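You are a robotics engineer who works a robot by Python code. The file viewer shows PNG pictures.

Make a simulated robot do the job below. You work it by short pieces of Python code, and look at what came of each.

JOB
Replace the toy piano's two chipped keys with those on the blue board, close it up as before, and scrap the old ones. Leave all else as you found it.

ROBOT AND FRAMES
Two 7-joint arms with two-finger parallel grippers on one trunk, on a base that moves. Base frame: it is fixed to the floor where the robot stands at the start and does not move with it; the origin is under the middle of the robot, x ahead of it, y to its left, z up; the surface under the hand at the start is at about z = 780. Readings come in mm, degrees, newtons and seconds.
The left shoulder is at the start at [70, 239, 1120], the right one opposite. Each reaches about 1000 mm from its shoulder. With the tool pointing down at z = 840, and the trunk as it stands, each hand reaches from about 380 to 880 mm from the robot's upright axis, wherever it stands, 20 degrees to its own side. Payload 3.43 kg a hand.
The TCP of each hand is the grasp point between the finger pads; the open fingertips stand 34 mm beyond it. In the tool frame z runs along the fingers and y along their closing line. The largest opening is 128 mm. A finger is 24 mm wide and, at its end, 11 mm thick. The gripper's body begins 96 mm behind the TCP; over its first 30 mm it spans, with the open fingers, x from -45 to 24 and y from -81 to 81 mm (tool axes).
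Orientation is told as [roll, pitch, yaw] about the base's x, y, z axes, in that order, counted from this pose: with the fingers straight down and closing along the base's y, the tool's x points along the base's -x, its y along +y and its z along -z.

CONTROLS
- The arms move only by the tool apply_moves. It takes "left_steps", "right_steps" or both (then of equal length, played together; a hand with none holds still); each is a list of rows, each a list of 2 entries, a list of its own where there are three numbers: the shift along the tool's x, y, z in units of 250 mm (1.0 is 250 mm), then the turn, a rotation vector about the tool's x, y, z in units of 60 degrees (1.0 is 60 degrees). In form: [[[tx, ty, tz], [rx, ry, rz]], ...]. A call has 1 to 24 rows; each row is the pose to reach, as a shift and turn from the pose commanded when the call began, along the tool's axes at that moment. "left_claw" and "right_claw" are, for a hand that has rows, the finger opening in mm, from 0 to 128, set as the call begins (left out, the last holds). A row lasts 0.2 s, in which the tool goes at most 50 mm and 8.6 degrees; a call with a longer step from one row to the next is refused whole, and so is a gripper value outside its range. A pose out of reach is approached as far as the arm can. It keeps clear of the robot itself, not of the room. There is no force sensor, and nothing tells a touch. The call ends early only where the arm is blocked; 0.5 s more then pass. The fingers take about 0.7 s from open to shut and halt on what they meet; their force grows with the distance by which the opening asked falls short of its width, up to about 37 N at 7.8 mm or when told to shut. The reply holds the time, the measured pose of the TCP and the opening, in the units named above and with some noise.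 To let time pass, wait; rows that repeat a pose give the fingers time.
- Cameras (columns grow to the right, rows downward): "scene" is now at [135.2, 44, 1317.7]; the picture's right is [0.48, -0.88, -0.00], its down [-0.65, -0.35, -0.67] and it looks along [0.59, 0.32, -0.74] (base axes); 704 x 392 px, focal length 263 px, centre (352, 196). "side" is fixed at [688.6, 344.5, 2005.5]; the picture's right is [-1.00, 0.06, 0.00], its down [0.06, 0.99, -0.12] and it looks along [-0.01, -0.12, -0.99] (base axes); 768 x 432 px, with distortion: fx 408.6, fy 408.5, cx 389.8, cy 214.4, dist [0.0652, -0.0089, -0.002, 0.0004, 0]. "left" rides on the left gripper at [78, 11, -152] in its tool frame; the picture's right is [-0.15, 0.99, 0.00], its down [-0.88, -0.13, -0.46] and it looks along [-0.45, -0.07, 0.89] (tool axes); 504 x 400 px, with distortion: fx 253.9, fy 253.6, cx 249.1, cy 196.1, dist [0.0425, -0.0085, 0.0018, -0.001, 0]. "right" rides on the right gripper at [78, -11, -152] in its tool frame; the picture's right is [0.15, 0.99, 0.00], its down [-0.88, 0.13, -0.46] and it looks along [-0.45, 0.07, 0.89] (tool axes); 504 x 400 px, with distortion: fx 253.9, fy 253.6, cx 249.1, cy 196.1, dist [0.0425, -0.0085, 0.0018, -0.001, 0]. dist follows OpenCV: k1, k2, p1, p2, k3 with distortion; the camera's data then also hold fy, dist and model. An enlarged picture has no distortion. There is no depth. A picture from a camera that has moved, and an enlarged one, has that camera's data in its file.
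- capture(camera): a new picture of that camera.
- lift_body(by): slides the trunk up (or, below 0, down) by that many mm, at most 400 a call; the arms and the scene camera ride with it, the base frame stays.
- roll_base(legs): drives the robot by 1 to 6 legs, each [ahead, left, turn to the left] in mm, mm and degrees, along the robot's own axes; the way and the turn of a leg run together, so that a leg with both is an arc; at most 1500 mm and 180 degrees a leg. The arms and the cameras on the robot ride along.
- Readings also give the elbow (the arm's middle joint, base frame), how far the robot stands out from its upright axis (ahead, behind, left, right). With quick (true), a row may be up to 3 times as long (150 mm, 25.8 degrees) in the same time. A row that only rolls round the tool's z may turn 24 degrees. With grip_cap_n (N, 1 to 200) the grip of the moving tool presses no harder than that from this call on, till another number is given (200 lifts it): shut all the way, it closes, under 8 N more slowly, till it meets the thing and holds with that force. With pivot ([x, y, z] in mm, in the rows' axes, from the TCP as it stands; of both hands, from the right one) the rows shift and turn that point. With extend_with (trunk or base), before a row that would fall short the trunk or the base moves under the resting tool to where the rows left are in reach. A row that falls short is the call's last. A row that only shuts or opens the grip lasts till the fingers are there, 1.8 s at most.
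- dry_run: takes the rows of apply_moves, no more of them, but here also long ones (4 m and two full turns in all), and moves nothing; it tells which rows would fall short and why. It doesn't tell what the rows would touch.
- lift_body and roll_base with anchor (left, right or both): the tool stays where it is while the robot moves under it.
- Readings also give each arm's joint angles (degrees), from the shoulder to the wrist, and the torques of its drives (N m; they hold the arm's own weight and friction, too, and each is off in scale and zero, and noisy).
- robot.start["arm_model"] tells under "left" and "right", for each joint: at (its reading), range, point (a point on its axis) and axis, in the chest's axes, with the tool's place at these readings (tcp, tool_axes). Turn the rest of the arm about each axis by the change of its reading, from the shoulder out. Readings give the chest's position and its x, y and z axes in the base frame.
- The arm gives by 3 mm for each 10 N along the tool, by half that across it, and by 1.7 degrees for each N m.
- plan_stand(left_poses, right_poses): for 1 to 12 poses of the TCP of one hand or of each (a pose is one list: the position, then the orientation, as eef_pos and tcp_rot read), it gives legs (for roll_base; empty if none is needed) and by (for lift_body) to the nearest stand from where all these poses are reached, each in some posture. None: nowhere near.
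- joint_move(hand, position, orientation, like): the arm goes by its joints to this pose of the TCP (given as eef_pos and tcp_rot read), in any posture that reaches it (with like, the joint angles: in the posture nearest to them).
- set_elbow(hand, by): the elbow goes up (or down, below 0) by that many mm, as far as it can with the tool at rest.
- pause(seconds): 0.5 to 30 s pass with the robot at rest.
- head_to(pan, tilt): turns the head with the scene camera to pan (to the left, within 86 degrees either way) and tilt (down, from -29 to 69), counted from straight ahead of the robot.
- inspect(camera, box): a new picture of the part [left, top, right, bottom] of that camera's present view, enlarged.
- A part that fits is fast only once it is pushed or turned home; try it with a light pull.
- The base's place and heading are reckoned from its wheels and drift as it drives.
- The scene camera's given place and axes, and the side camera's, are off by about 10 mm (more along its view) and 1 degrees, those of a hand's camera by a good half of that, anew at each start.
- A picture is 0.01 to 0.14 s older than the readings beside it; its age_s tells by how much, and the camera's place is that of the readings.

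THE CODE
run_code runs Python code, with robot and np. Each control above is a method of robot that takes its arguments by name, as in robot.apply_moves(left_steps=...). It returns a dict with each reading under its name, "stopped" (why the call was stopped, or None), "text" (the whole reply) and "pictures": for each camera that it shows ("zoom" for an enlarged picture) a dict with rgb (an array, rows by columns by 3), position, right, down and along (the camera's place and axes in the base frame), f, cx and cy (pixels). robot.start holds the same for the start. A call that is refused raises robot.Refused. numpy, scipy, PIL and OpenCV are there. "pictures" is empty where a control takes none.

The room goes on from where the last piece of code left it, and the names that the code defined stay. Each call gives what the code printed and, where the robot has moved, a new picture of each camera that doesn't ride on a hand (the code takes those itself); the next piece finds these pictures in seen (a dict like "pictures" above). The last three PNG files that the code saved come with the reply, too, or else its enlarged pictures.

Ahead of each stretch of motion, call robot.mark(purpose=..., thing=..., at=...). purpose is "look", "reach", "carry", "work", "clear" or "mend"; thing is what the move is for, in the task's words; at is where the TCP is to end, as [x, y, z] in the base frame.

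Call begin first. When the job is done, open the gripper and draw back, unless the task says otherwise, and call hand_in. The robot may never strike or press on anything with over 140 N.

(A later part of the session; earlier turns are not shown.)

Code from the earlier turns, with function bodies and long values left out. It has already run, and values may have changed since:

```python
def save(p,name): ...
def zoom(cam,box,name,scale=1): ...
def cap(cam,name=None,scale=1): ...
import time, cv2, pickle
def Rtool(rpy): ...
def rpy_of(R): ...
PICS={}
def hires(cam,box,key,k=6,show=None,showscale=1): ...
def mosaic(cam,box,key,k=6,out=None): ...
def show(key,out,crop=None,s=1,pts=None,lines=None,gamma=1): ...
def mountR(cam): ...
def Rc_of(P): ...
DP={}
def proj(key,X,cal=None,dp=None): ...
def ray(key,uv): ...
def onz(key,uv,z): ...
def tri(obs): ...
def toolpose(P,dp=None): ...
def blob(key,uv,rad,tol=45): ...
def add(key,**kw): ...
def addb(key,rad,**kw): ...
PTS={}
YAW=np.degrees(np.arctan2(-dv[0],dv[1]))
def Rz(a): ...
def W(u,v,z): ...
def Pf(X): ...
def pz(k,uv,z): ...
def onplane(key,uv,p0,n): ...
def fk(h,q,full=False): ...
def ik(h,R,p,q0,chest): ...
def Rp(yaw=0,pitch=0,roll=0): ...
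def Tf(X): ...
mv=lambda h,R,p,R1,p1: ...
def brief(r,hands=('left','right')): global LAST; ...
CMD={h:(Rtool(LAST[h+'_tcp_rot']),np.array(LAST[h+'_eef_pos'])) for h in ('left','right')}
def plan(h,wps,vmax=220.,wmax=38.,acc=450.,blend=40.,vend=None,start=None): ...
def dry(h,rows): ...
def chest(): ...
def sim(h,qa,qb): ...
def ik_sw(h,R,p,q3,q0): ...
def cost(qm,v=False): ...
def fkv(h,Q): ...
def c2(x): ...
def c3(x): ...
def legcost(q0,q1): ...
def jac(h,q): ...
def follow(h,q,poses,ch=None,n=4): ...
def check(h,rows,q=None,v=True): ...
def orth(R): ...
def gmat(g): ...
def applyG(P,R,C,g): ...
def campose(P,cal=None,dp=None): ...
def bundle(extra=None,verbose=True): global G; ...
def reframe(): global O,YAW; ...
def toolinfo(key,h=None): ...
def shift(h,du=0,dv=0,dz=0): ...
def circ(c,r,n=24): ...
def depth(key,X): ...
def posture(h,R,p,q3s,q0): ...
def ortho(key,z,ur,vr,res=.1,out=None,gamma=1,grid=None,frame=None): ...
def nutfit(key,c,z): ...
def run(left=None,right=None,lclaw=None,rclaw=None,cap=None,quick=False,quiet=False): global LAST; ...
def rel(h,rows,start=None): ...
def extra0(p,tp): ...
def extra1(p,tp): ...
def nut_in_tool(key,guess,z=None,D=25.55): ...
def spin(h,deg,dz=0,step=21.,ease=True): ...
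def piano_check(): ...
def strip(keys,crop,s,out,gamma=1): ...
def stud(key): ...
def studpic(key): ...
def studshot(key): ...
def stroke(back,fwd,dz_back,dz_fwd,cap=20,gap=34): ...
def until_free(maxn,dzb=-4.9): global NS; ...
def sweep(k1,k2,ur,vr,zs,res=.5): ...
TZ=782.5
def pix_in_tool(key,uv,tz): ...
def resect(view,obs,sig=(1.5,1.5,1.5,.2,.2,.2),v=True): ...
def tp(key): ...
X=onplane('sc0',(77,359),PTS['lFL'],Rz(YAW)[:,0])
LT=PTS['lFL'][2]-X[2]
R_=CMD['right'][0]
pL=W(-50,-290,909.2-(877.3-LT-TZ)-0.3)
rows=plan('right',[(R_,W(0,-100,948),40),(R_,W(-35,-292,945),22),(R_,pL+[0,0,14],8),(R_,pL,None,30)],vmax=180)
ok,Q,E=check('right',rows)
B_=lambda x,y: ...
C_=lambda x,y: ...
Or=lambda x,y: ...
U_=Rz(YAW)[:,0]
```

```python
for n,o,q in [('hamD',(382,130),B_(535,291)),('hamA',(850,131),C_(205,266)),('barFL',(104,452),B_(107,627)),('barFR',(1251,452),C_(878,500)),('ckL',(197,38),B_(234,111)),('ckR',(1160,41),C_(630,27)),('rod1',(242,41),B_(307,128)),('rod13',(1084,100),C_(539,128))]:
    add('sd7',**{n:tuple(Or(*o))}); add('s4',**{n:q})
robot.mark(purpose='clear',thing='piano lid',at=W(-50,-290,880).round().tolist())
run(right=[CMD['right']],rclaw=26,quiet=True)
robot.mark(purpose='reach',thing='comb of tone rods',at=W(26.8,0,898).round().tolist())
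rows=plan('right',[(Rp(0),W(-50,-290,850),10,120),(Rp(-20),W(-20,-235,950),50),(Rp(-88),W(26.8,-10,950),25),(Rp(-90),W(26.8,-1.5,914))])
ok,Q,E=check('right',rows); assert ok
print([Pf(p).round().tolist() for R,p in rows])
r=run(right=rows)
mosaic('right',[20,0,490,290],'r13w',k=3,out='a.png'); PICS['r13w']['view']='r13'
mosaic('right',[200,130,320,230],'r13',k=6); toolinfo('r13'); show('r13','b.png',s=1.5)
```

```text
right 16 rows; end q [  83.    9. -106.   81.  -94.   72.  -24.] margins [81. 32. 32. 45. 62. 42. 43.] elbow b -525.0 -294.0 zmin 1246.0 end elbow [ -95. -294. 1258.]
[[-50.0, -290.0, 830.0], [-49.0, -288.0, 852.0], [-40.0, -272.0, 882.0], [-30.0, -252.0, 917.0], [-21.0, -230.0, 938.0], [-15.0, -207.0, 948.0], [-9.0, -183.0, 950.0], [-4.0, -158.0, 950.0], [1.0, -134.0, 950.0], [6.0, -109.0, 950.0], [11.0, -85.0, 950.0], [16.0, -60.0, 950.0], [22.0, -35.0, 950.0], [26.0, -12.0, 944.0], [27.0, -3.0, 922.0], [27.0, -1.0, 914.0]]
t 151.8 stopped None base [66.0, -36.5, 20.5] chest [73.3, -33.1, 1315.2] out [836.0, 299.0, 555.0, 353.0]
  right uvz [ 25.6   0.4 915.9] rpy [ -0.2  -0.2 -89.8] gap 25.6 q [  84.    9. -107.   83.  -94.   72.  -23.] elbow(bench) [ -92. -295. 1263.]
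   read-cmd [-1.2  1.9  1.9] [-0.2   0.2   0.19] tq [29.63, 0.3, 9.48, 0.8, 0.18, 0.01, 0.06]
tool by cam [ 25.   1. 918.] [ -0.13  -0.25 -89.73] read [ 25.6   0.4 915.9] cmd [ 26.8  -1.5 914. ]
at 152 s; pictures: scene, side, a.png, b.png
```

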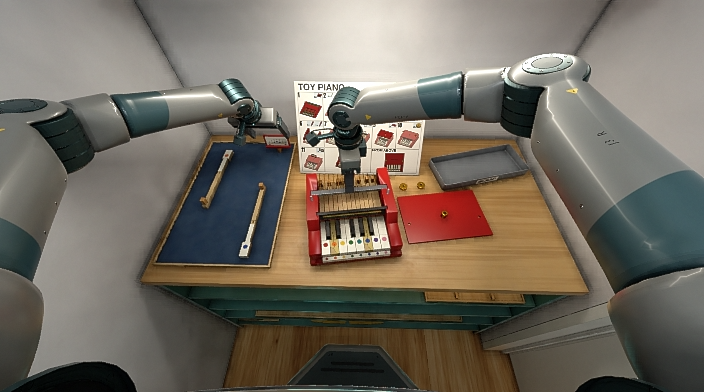

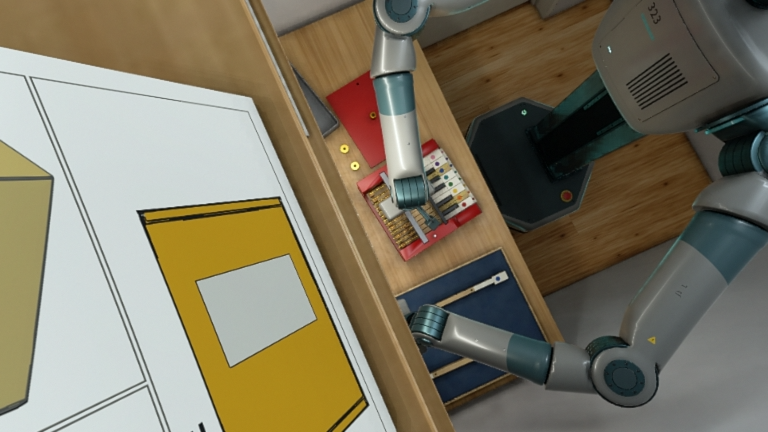

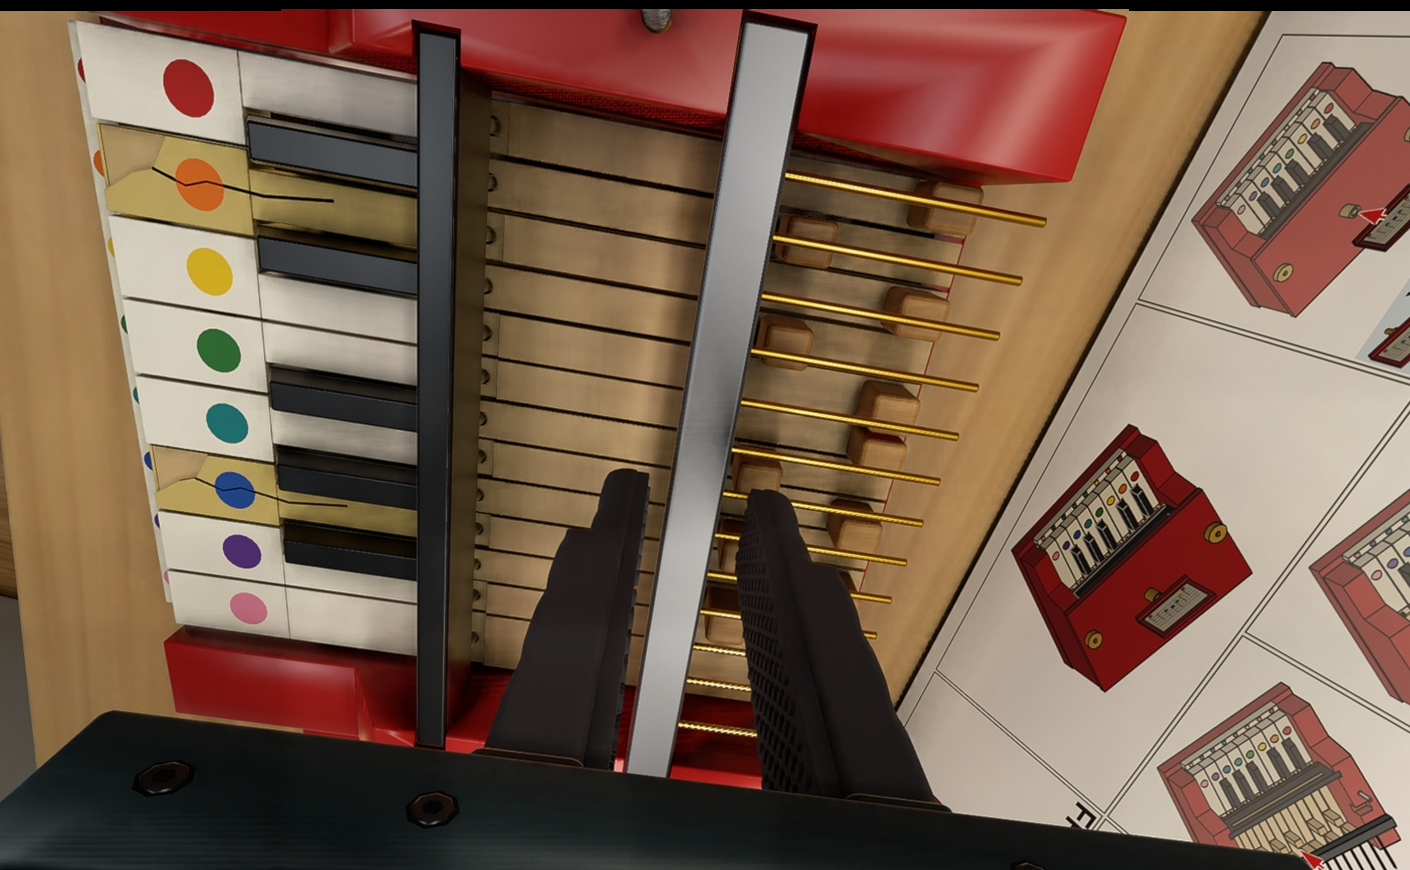

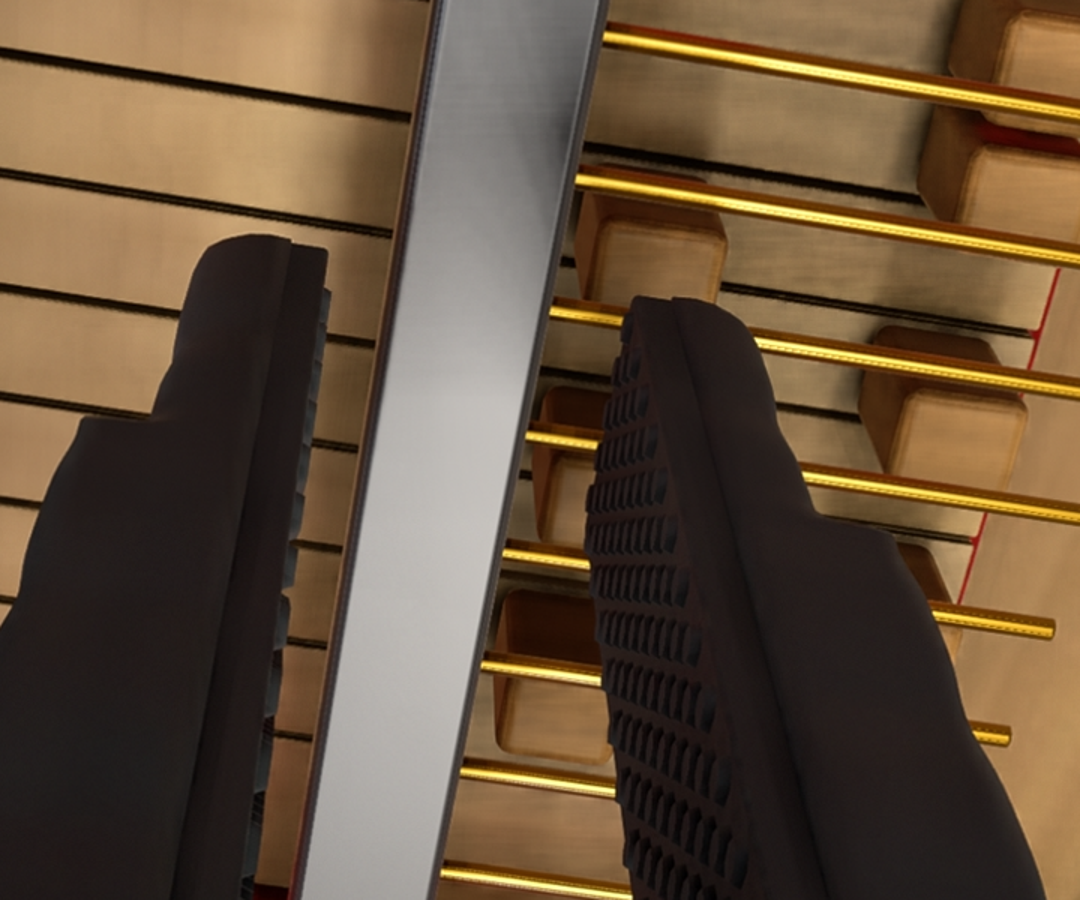

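```python
addb('r13w',36,d1=(188,88),d3=(210,271),d4=(219,350),d5=(227,423),d7=(242,551),d8=(248,608))
add('r13w',barFL=(748,24),rod1=(1046,222),ckL=(1070,181),ckLo=(1127,16),fallFL=(420,30),fallFR=(417,743))
add('s4',ckLo=(66,92.5),fallFL=B_(235,1110),fallFR=C_(880,986)); add('sd7',ckLo=(333,787),fallFL=tuple(Or(171,812)),fallFR=tuple(Or(1182,812)))
s=bundle(extra1); reframe()
for n in ('barFL','barFR','rod1','rod13','ckL','ckLo','ckR','fallFL','fallFR','hamD','hamA','d4'): print(n,Pf(PTS[n]).round(1),end='; ')
print(); Rt,pt=tp('r13')
for n,q in [('rod3',((146.4+0,0)))][:0]: pass
print('rod5 tip',Pf(tri([('r13w',(958,436)),('sd7',Or(524,61))])).round(1),'rod7 tip',Pf(tri([('r13w',(923,522)),('sd7',Or(659,71))])).round(1))
ortho('r13w',869.6,(0,110),(-60,120),.15,'a.png',grid=10)
```

```text
cost 59.6 rms 0.95 G [ 0.9  -0.87 -0.44]
  big trFL sc1 [4.2 0.9]
  big rB sc1 [0.3 3.7]
  big lD l2 [0.6 4.2]
scene [ 1.35 -1.08  1.21  0.79 -0.86 -0.93]
side [ 2.96 -1.31 11.17 -0.65  0.12  0.08]
left [ 5.81  3.68 -4.48 -0.01  0.01  0.22]
right [-2.84  4.48 -5.95  0.15  0.23 -0.44]
O [613.9 184.4   0. ] YAW 28.13
barFL [ 20.  113.7 869.1]; barFR [  19.7 -114.7  869.8]; rod1 [101.7  86.6 865.4]; rod13 [ 89.9 -82.4 864.7]; ckL [102.5  95.8 869.3]; ckLo [102.8 128.5 868.8]; ckR [101.9 -96.6 869.7]; fallFL [-52.  100.8 869.1]; fallFR [ -52.3 -101.1  869.5]; hamD [ 83.1  58.2 849.9]; hamA [ 82.9 -37.  850.4]; d4 [-126.7   11.6  829. ]; 
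tool [ 26.34   0.5  918.02] [  0.03  -0.3  -89.71] cmd [ 26.96  -1.59 914.  ]
rod5 tip [ 97.7  30.2 864.6] rod7 tip [ 95.8   3.1 864.4]
at 152 s; pictures: a.png
```

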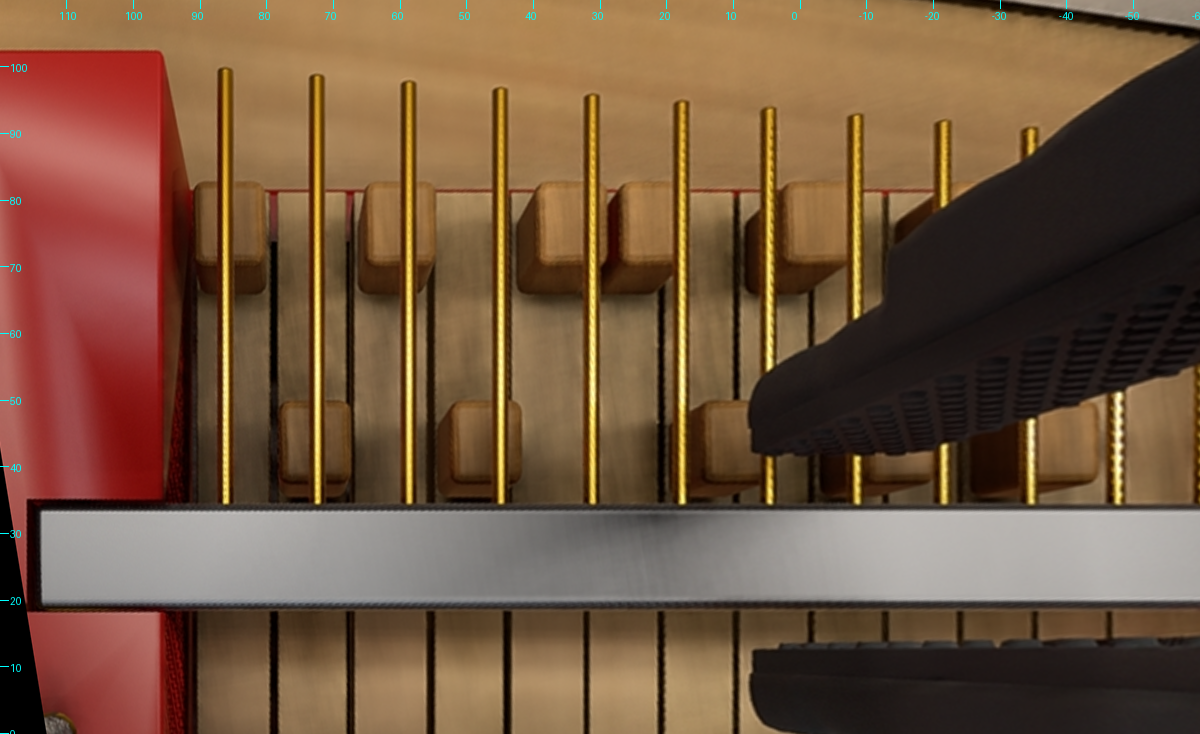

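```python
def goto(h,key,Rdes,pdes):
    """commanded pose that takes the tool, as measured in picture key, to the wanted pose"""
    Rt,pt=toolpose(PICS[key]); Rc_,pc_=CMD[h]; return Rdes@Rt.T@Rc_, pc_+(np.asarray(pdes)-pt)
def auto_dots(key,rad,names=('d1','d3','d4','d5','d7','d8')):
    obs=[]; H,Wd=PICS[key]['rgb'].shape[:2]
    for n in names:
        q=proj(key,PTS[n],dp=np.zeros(6))
        if rad*.7<q[0]<Wd-rad*.7 and rad*.7+8<q[1]<H-rad*.7:
            b=np.array(blob(key,q,rad))
            if np.linalg.norm(b-q)<rad*.5: obs.append((key,PTS[n],b))
    return obs
def patch_match(key,ref,X,half=4.,res=.12,search=3.,n=(0,0,1)):
    """pixel of point X in picture key, by matching a level patch round it with the picture ref"""
    x=Pf(X); DPk=PICS[key].get('view',key)
    A=ortho(ref,x[2],(x[0]-half,x[0]+half),(x[1]-half,x[1]+half),res).astype(np.float32)
    Bm=ortho(key,x[2],(x[0]-half-search,x[0]+half+search),(x[1]-half-search,x[1]+half+search),res).astype(np.float32)
    m=cv2.matchTemplate(Bm,A,cv2.TM_CCOEFF_NORMED); _,mx,_,(i,j)=cv2.minMaxLoc(m)
    return proj(key,W(x[0]+search-j*res,x[1]+search-i*res,x[2])),mx
def locate(key,ref,names,dots=True,rad=36,minc=.8,v=True):
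    view=PICS[key].get('view',key); DP[view]=np.zeros(6); H,Wd=PICS[key]['rgb'].shape[:2]
    obs=auto_dots(key,rad) if dots else []; used=[]
    for n in names:
        X=PTS[n] if isinstance(n,str) else n; q=proj(key,X)
        if not(25<q[0]<Wd-25 and 30<q[1]<H-25): continue
        q,c=patch_match(key,ref,X)
        if c>minc: obs.append((key,X,q)); used.append(n if isinstance(n,str) else '*')
    if v: print('used',len(obs),used)
    resect(view,obs,v=v); return tp(key)
R1,p1=goto('right','r13',Rp(-90),W(26.8,0.3,899.9))
run(right=plan('right',[(R1,p1+[0,0,8],5),(R1,p1,None,30)],vmax=60),rclaw=22,quiet=True)
mosaic('right',[20,0,490,290],'r14',k=3,out='a.png')
Rt,pt=locate('r14','r13w',['ckL','rod1','barFL','fallFL','ckLo'])
```

```text
used 8 ['ckL', 'rod1']
resect r14 [ 0.71 -0.19 -0.18 -0.06  0.03 -0.03] res [[0.1, 0.0], [-0.0, -0.4], [0.2, 0.0], [0.0, 0.0], [0.1, 0.1], [-0.1, 0.3], [-0.3, -0.1], [0.2, -0.0]]
tool [ 26.85  -0.12 899.74] [  0.28   0.07 -90.09] cmd [ 27.42  -1.79 895.88]
at 153 s; pictures: scene, side, a.png
```

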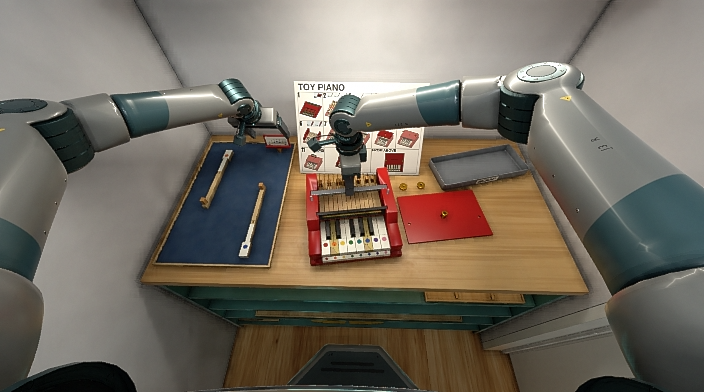

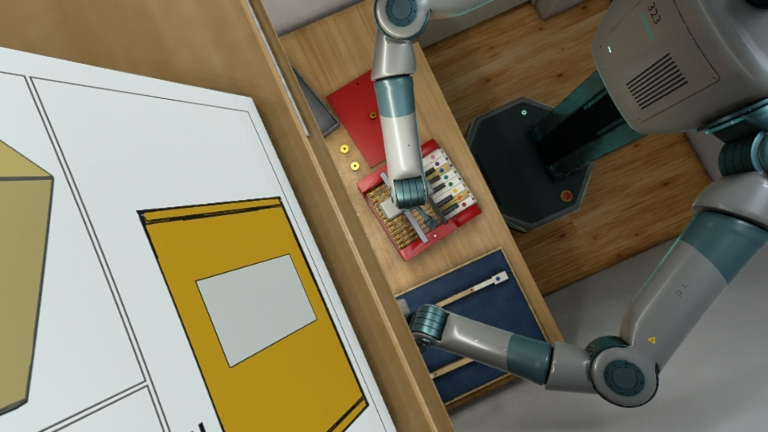

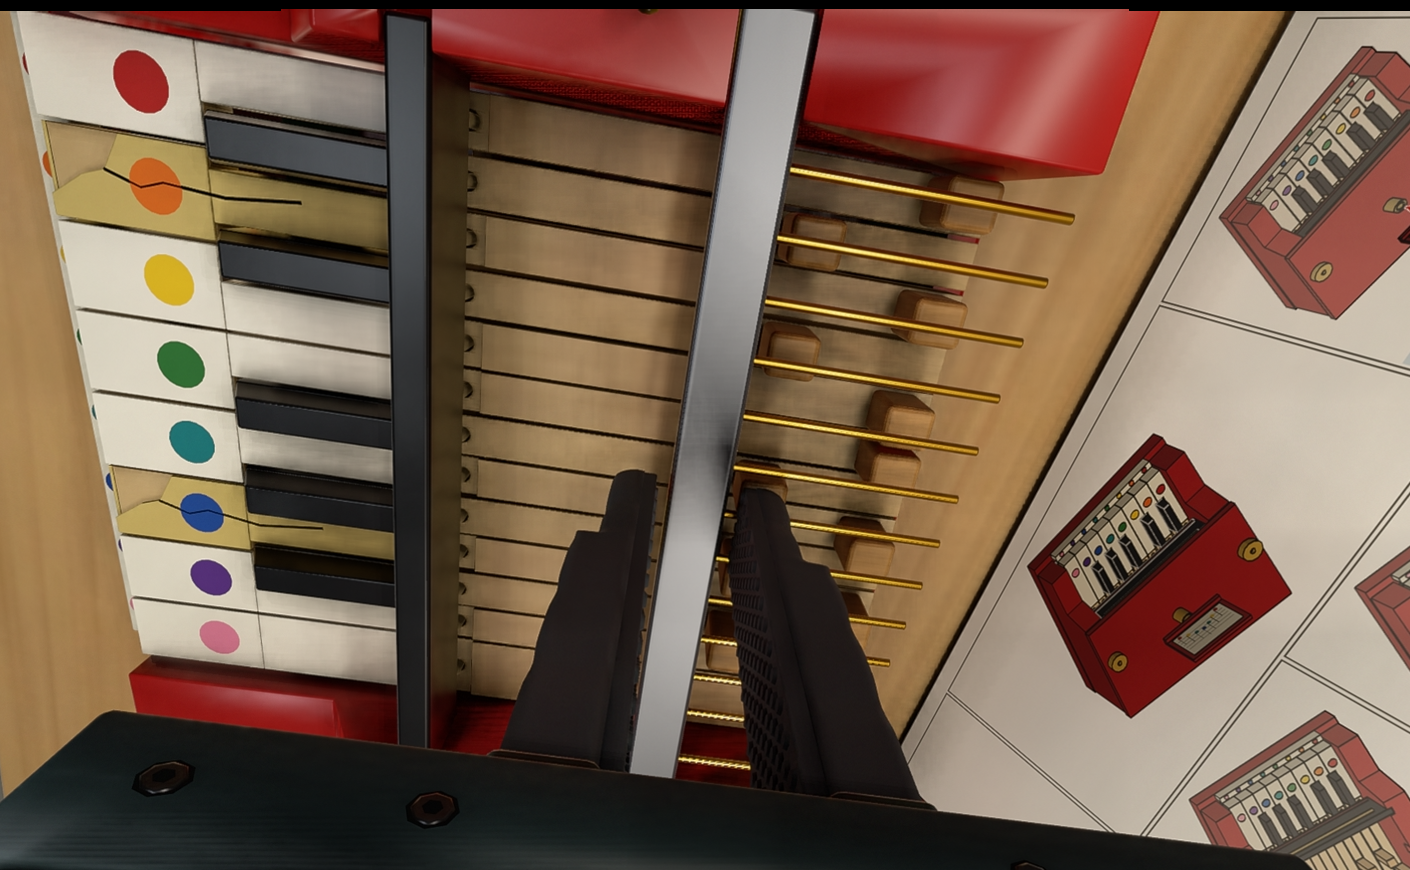

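```python
r=run(right=[CMD['right']],rclaw=0,cap=200)
mosaic('right',[20,0,490,290],'comb0',k=3); locate('comb0','r13w',['ckL','rod1','fallFL']); COMB_CMD=CMD['right']
robot.mark(purpose='work',thing='comb of tone rods',at=shift('right',dz=16).round().tolist())
r=run(right=plan('right',[(CMD['right'][0],shift('right',dz=16))],vmax=25))
mosaic('right',[20,0,490,290],'comb1',k=3,out='a.png'); locate('comb1','r13w',['ckL','fallFL','ckLo'])
mosaic('scene',[295,150,410,230],'tmp'); show('tmp','b.png',s=2)
```

```text
t 153.3 stopped None base [66.0, -36.5, 20.5] chest [73.2, -33.1, 1315.2] out [836.0, 299.0, 555.0, 353.0]
  right uvz [ 26.7  -0.5 896.8] rpy [  0.1   0.2 -90.1] gap 15.3 q [  83.    9. -108.   82.  -95.   70.  -23.] elbow(bench) [ -94. -295. 1252.]
   read-cmd [-0.7  1.3  0.9] [-0.1  -0.13  0.18] tq [28.98, -0.46, 8.81, 0.01, -0.05, 0.05, 0.07]
used 8 ['ckL', 'rod1']
resect comb0 [ 0.63 -0.23 -0.14 -0.06  0.04 -0.02] res [[0.1, 0.2], [-0.0, -0.3], [0.1, -0.0], [0.0, -0.1], [0.0, 0.2], [-0.2, 0.2], [0.0, -0.0], [-0.0, -0.1]]
tool [ 26.92   0.02 899.59] [  0.2    0.05 -90.08] cmd [ 27.42  -1.79 895.88]
t 154.7 stopped None base [66.0, -36.5, 20.5] chest [73.6, -33.0, 1315.2] out [836.0, 299.0, 555.0, 356.0]
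  right uvz [ 28.1  -0.8 913.8] rpy [  0.1   0.2 -90.1] gap 15.4 q [  84.   10. -107.   83.  -94.   71.  -23.] elbow(bench) [ -91. -299. 1263.]
   read-cmd [0.7 1.  1.9] [-0.1  -0.13  0.18] tq [31.4, 0.18, 10.58, 0.37, 0.09, 0.06, 0.06]
used 7 ['ckL']
resect comb1 [ 0.23  0.23  0.1  -0.13  0.   -0.04] res [[0.1, 0.1], [0.1, -0.3], [0.1, -0.1], [0.0, -0.1], [-0.1, 0.2], [-0.1, 0.4], [-0.1, -0.1]]
tool [ 27.21  -0.55 914.68] [  0.14   0.04 -90.09] cmd [ 27.42  -1.79 911.88]
at 155 s; pictures: scene, side, a.png, b.png
```

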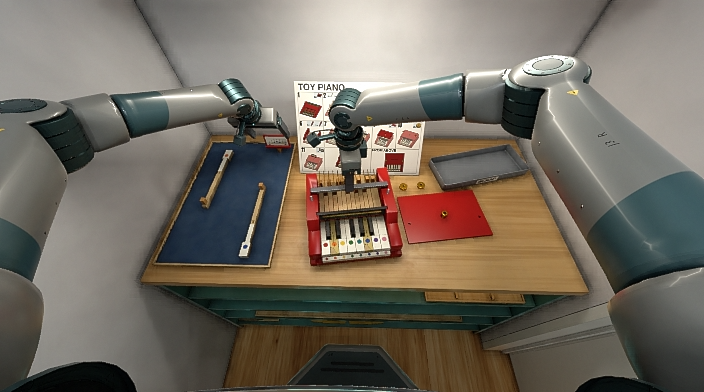

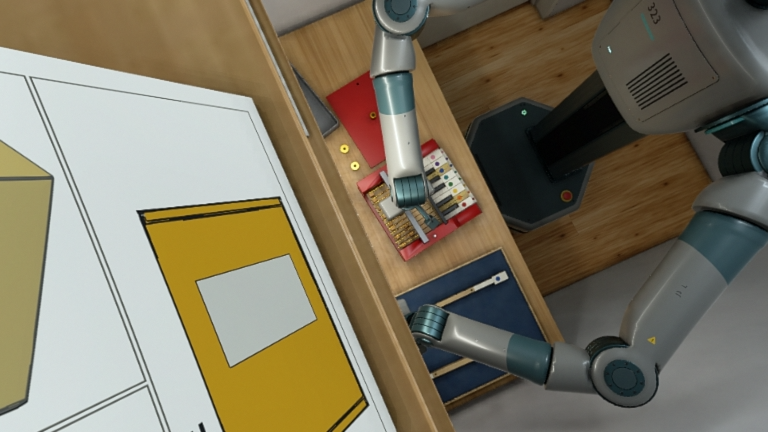

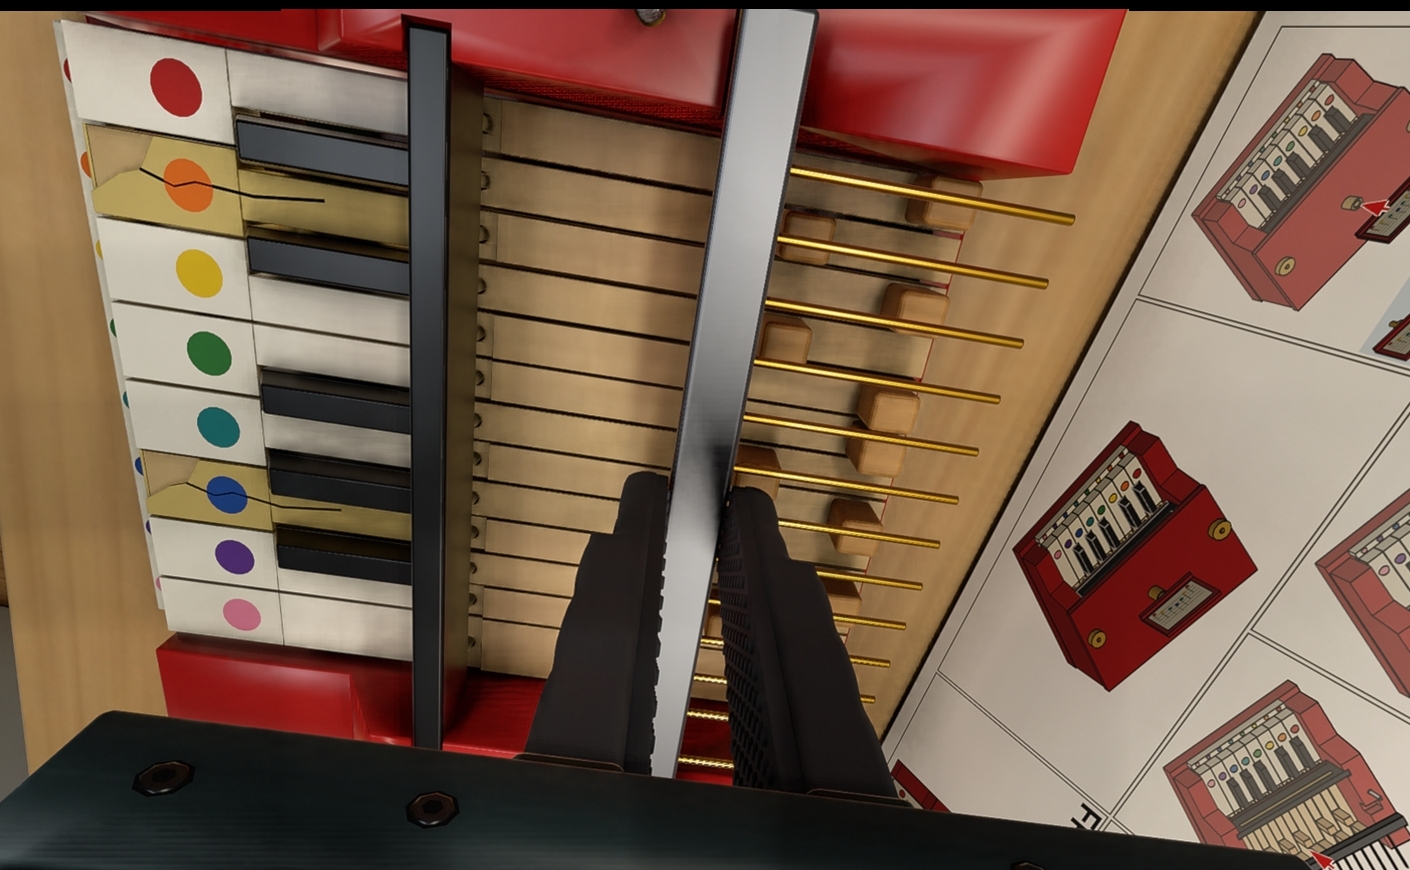

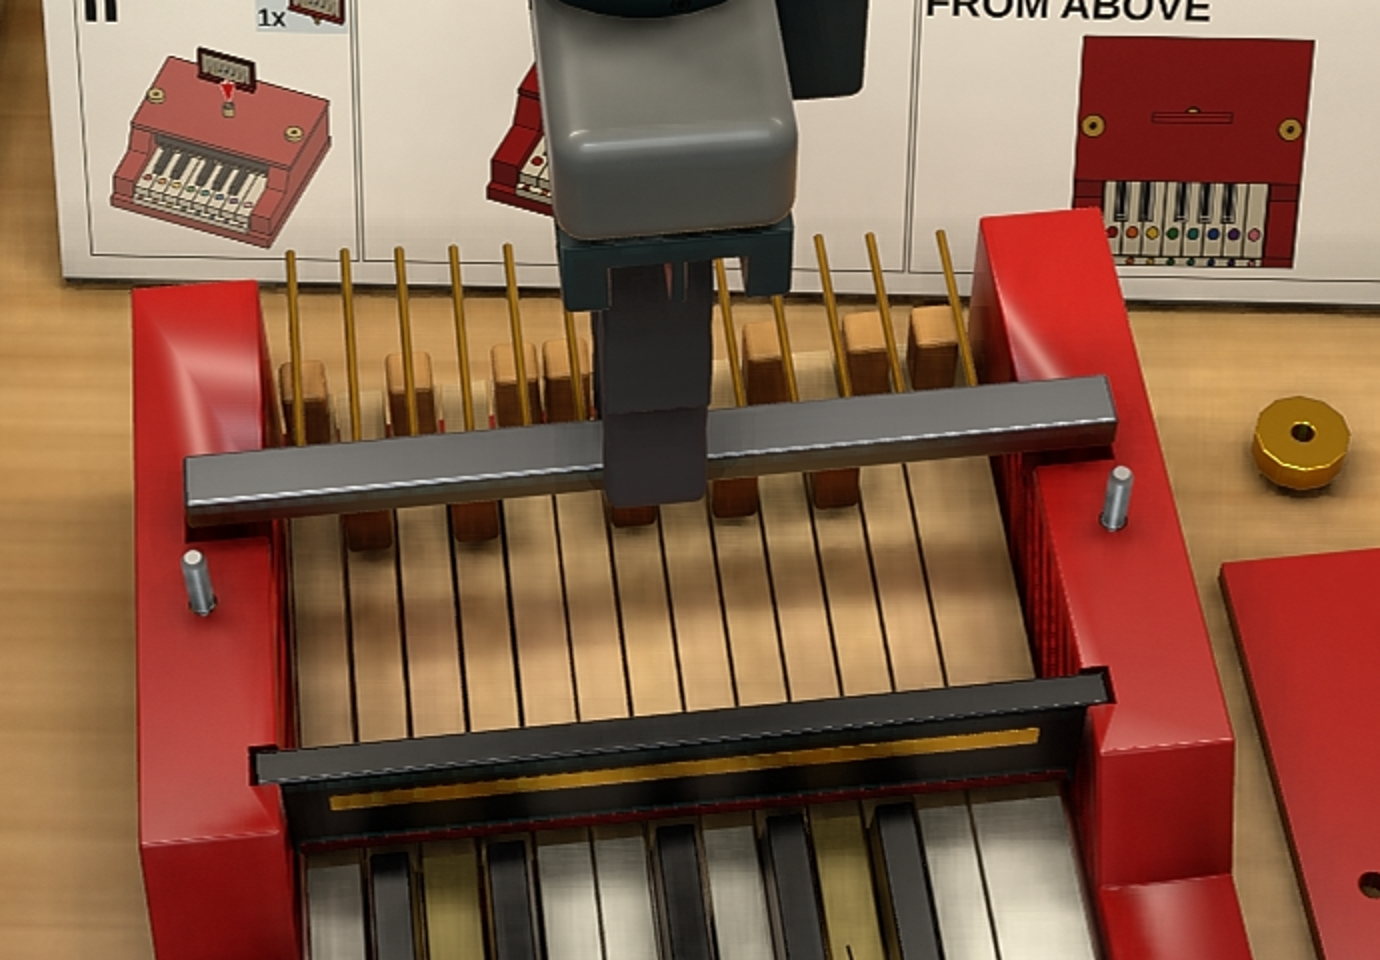

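```python
R_=CMD['right'][0]; pC=W(-22,-328,825.8); COMBPARK=(R_,pC)
rows=plan('right',[(R_,W(27,-2,940),16),(R_,W(-12,-322,940),40),(R_,pC+[0,0,14],8),(R_,pC,None,25)],vmax=160,acc=350)
ok,Q,E=check('right',rows); assert ok
print([Pf(p).round().tolist() for R,p in rows])
robot.mark(purpose='carry',thing='comb of tone rods',at=pC.round().tolist())
r=run(right=rows)
mosaic('right',[20,0,490,290],'comb2',k=3,out='a.png'); toolinfo('comb2')
mosaic('scene',[390,165,510,250],'tmp'); show('tmp','b.png',s=1.5)
```

```text
right 19 rows; end q [  78.   43. -112.   87.  -98.   60.  -49.] margins [ 82.  33.  35.  48.  66.  43. 123.] elbow b -538.0 -296.0 zmin 1236.0 end elbow [-190. -525. 1236.]
[[27.0, -2.0, 919.0], [27.0, -5.0, 936.0], [23.0, -31.0, 940.0], [20.0, -63.0, 940.0], [16.0, -94.0, 940.0], [12.0, -125.0, 940.0], [8.0, -156.0, 940.0], [4.0, -187.0, 940.0], [1.0, -219.0, 940.0], [-3.0, -250.0, 940.0], [-7.0, -281.0, 940.0], [-11.0, -310.0, 932.0], [-15.0, -324.0, 905.0], [-19.0, -326.0, 874.0], [-21.0, -327.0, 850.0], [-22.0, -328.0, 839.0], [-22.0, -328.0, 834.0], [-22.0, -328.0, 829.0], [-22.0, -328.0, 826.0]]
t 158.9 stopped None base [66.0, -36.5, 20.5] chest [73.2, -35.7, 1314.4] out [836.0, 299.0, 553.0, 595.0]
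  right uvz [ -21.1 -329.8  829.8] rpy [ -0.1   0.  -89.9] gap 15.4 q [  79.   43. -112.   89.  -99.   61.  -48.] elbow(bench) [-194. -529. 1239.]
   read-cmd [ 0.9 -1.8  4. ] [-0.3   0.07  0.38] tq [23.19, 1.27, 7.37, 0.61, 0.17, -0.42, 0.2]
tool by cam [ -23.4 -328.9  830.8] [ -0.13  -0.16 -90.11] read [ -21.1 -329.8  829.8] cmd [ -22.  -328.   825.8]
at 159 s; pictures: scene, side, a.png, b.png
```

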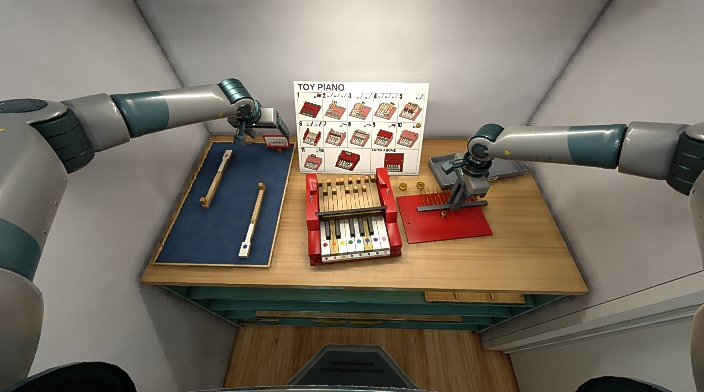

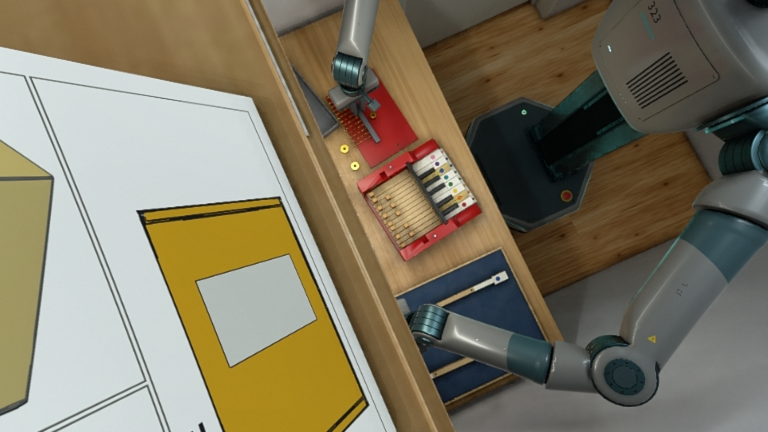

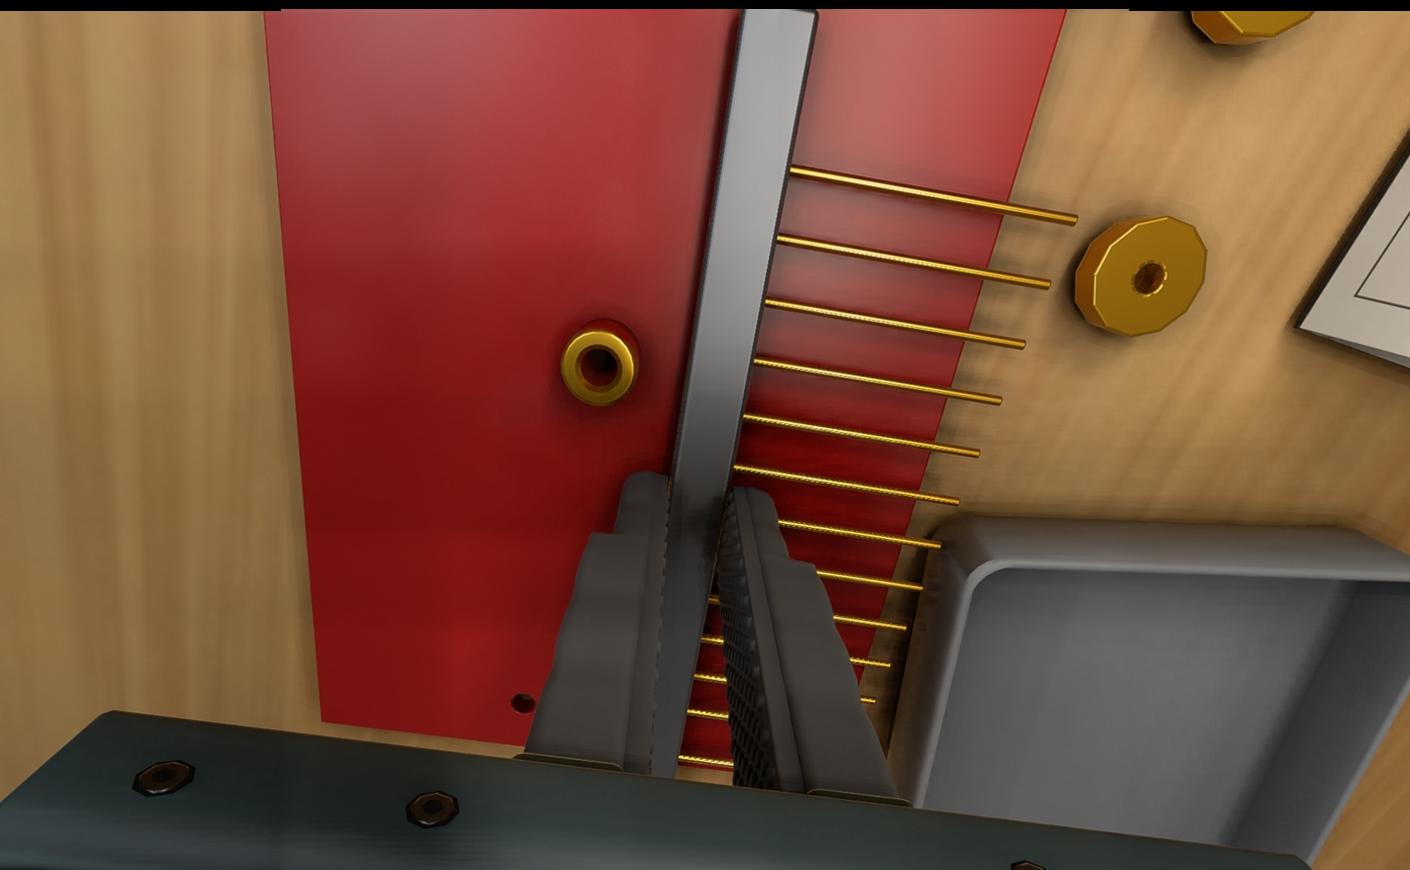

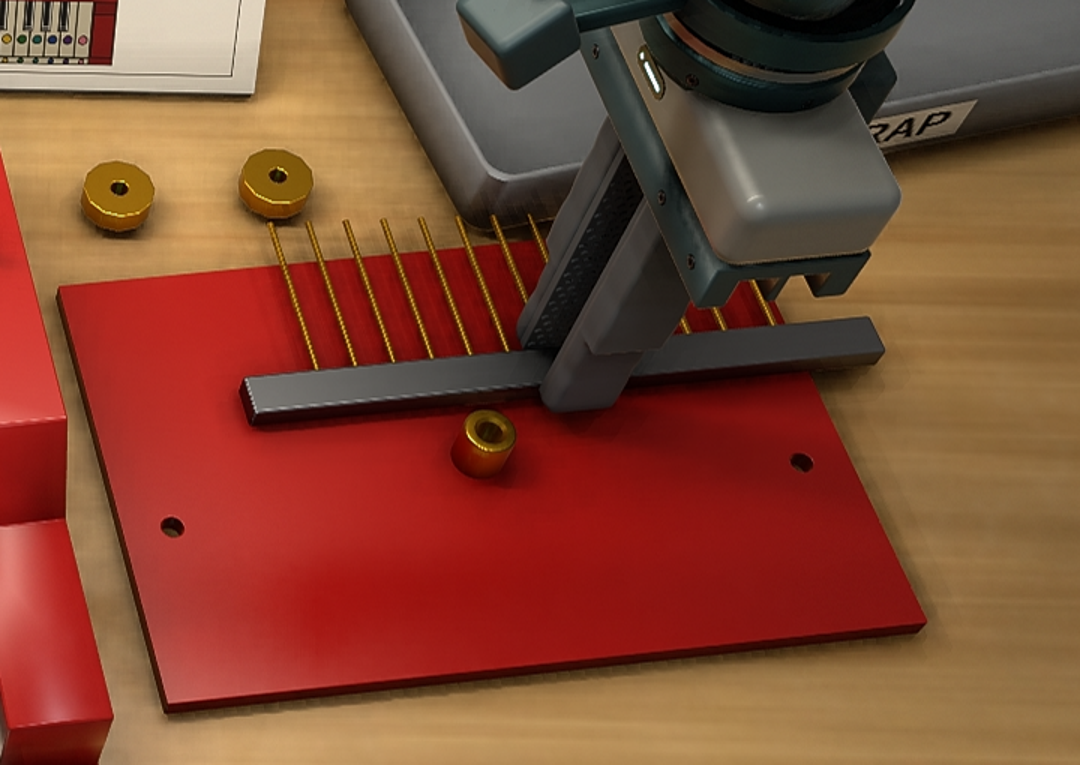

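```python
robot.mark(purpose='clear',thing='comb of tone rods',at=W(-22,-328,880).round().tolist())
run(right=[CMD['right']],rclaw=22,quiet=True)
robot.mark(purpose='reach',thing='fallboard',at=W(-48,0,884).round().tolist())
R_=CMD['right'][0]
rows=plan('right',[(R_,W(-22,-328,850),10,120),(R_,W(-20,-240,945),50),(R_,W(-47.6,-10,945),25),(R_,W(-47.6,-1.6,910))])
ok,Q,E=check('right',rows); assert ok
r=run(right=rows)
mosaic('right',[20,0,490,290],'r15',k=3,out='a.png'); Rt,pt=locate('r15','r13w',['ckL','fallFL','fallFR','ckLo'])
print('fallboard edges',[Pf(onz('r15',q,869.3)).round(1) for q in []])
ortho('r15',869.3,(-70,-25),(-110,115),.16,'b.png',grid=10)
```

```text
right 12 rows; end q [  83.   13. -108.   97.  -99.   72.  -11.] margins [ 82.  36.  36.  42.  65.  42. 123.] elbow b -532.0 -326.0 zmin 1238.0 end elbow [ -98. -326. 1254.]
t 162.9 stopped None base [66.0, -36.5, 20.5] chest [74.7, -34.6, 1313.4] out [836.0, 299.0, 555.0, 376.0]
  right uvz [-51.3   1.5 912. ] rpy [ -0.1   0.3 -90. ] gap 21.6 q [  84.   13. -108.   99.  -99.   72.   -9.] elbow(bench) [ -97. -324. 1258.]
   read-cmd [-3.7  3.1  2. ] [0.   0.06 0.28] tq [27.27, 0.3, 9.25, 0.98, 0.01, -0.12, 0.03]
used 7 ['fallFL']
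resect r15 [ 0.11  0.5   0.08 -0.09  0.02  0.03] res [[0.2, -0.5], [0.2, -0.5], [0.3, -0.0], [0.1, -0.0], [0.1, 0.2], [-0.2, 0.6], [-0.5, 0.3]]
tool [-51.47   0.3  912.56] [ -0.05   0.06 -90.07] cmd [-47.6  -1.6 910. ]
fallboard edges []
at 163 s; pictures: scene, side, a.png, b.png
```

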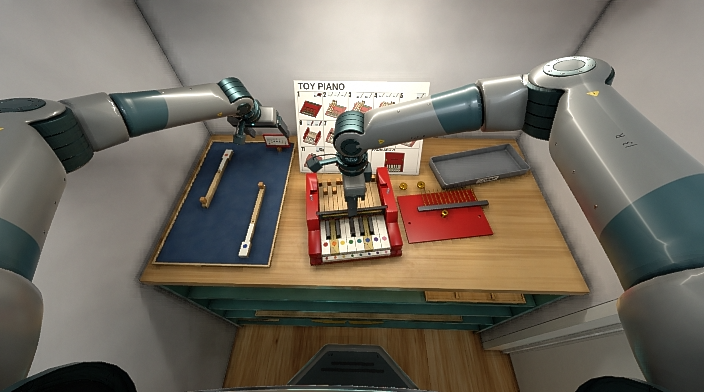

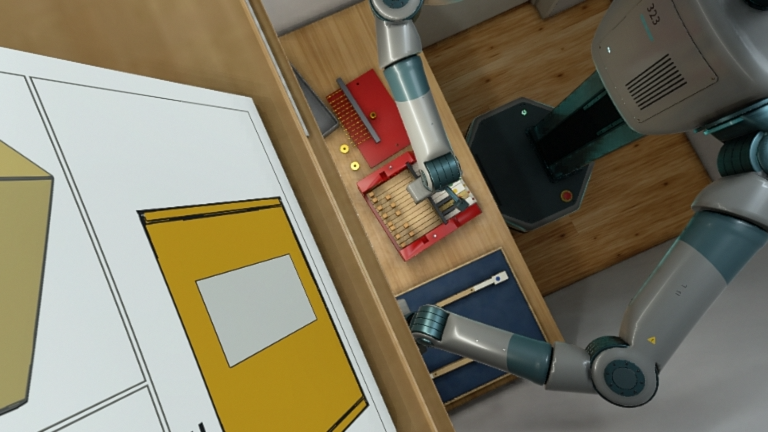

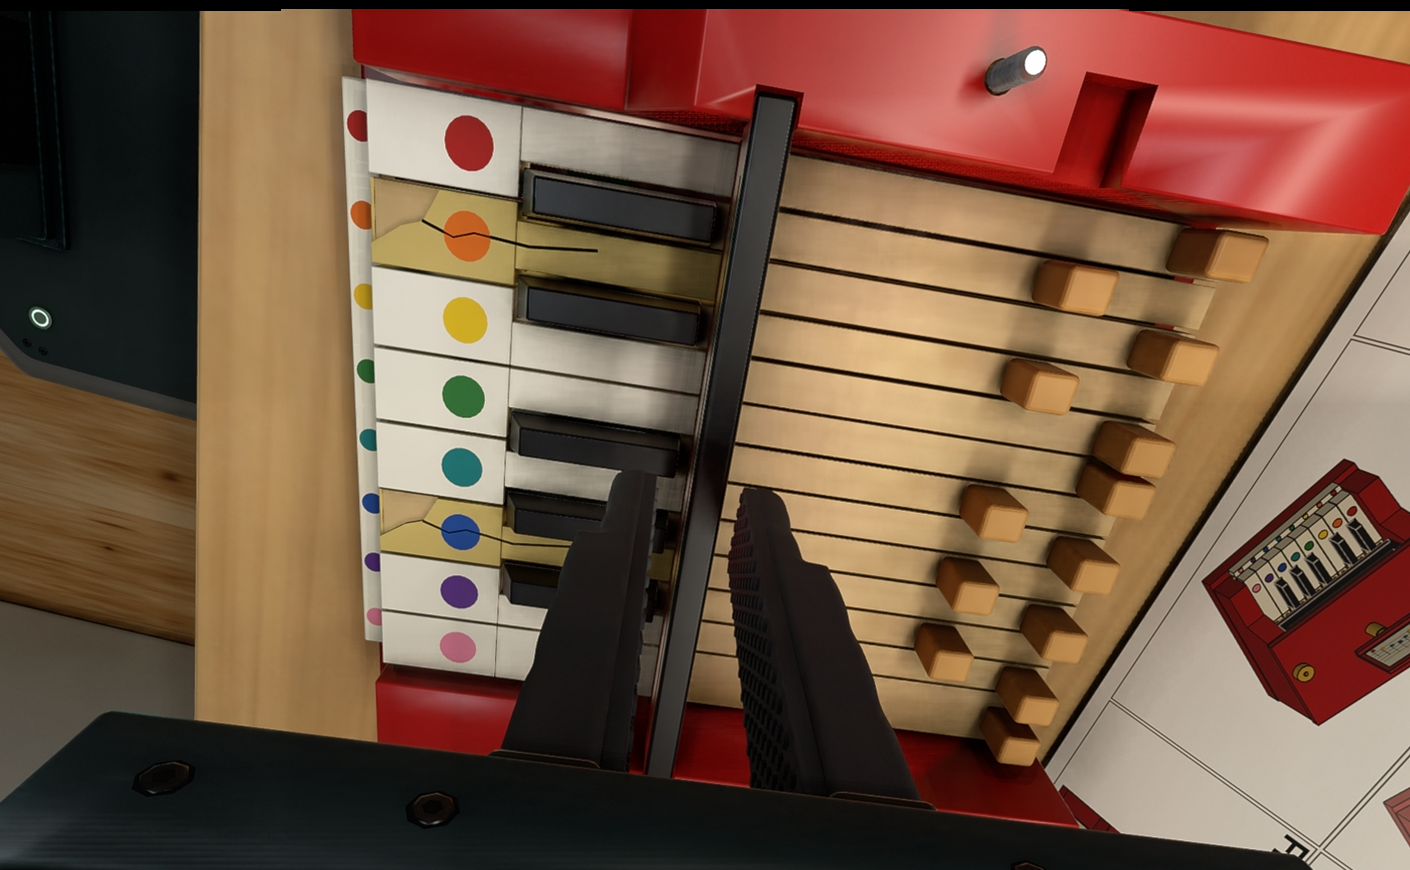

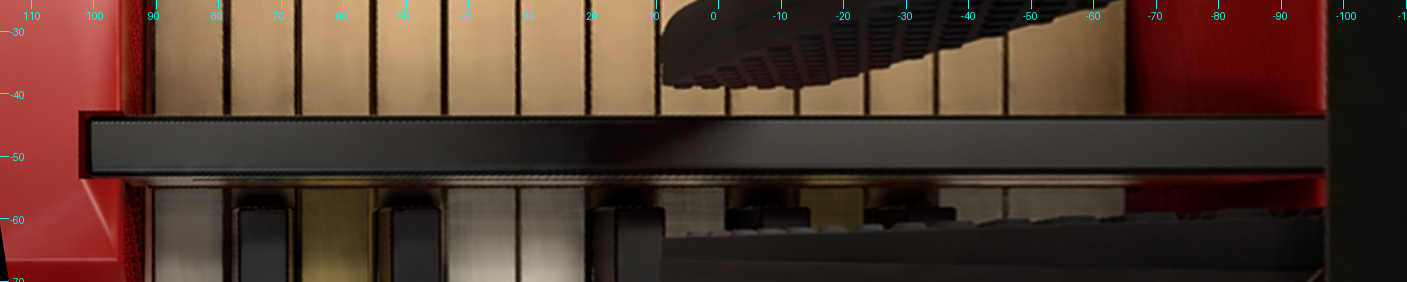

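```python
add('r15',studL=(1036,62),ckL=(1385,234),slotLF=(1087,72),slotLB=(1158,86),fsLF=(756,85),fsLB=(803,94)); addb('r15',36,d1=(469,143),d3=(465,320),d4=(463,397),d5=(462,467),d7=(459,591),d8=(458,647))
R1,p1=goto('right','r15',Rp(-90),W(-48.8,0.2,885))
run(right=plan('right',[(R1,p1+[0,0,16],6),(R1,p1)],vmax=70),rclaw=17,quiet=True)
mosaic('right',[20,0,490,290],'r16',k=3,out='a.png'); Rt,pt=locate('r16','r15',['studL','fallFL','hamD','hamA'])
```

```text
used 8 ['fallFL', 'hamA']
resect r16 [-0.86 -0.04  1.03 -0.09  0.07 -0.06] res [[0.4, -0.1], [0.2, -0.5], [0.1, -0.2], [-0.0, -0.2], [-0.2, 0.1], [-0.3, 0.4], [-0.8, 0.7], [0.9, -0.3]]
tool [-46.27  -1.21 885.32] [ -0.09   0.09 -90.03] cmd [-44.93  -1.7  882.44]
at 164 s; pictures: scene, side, a.png
```

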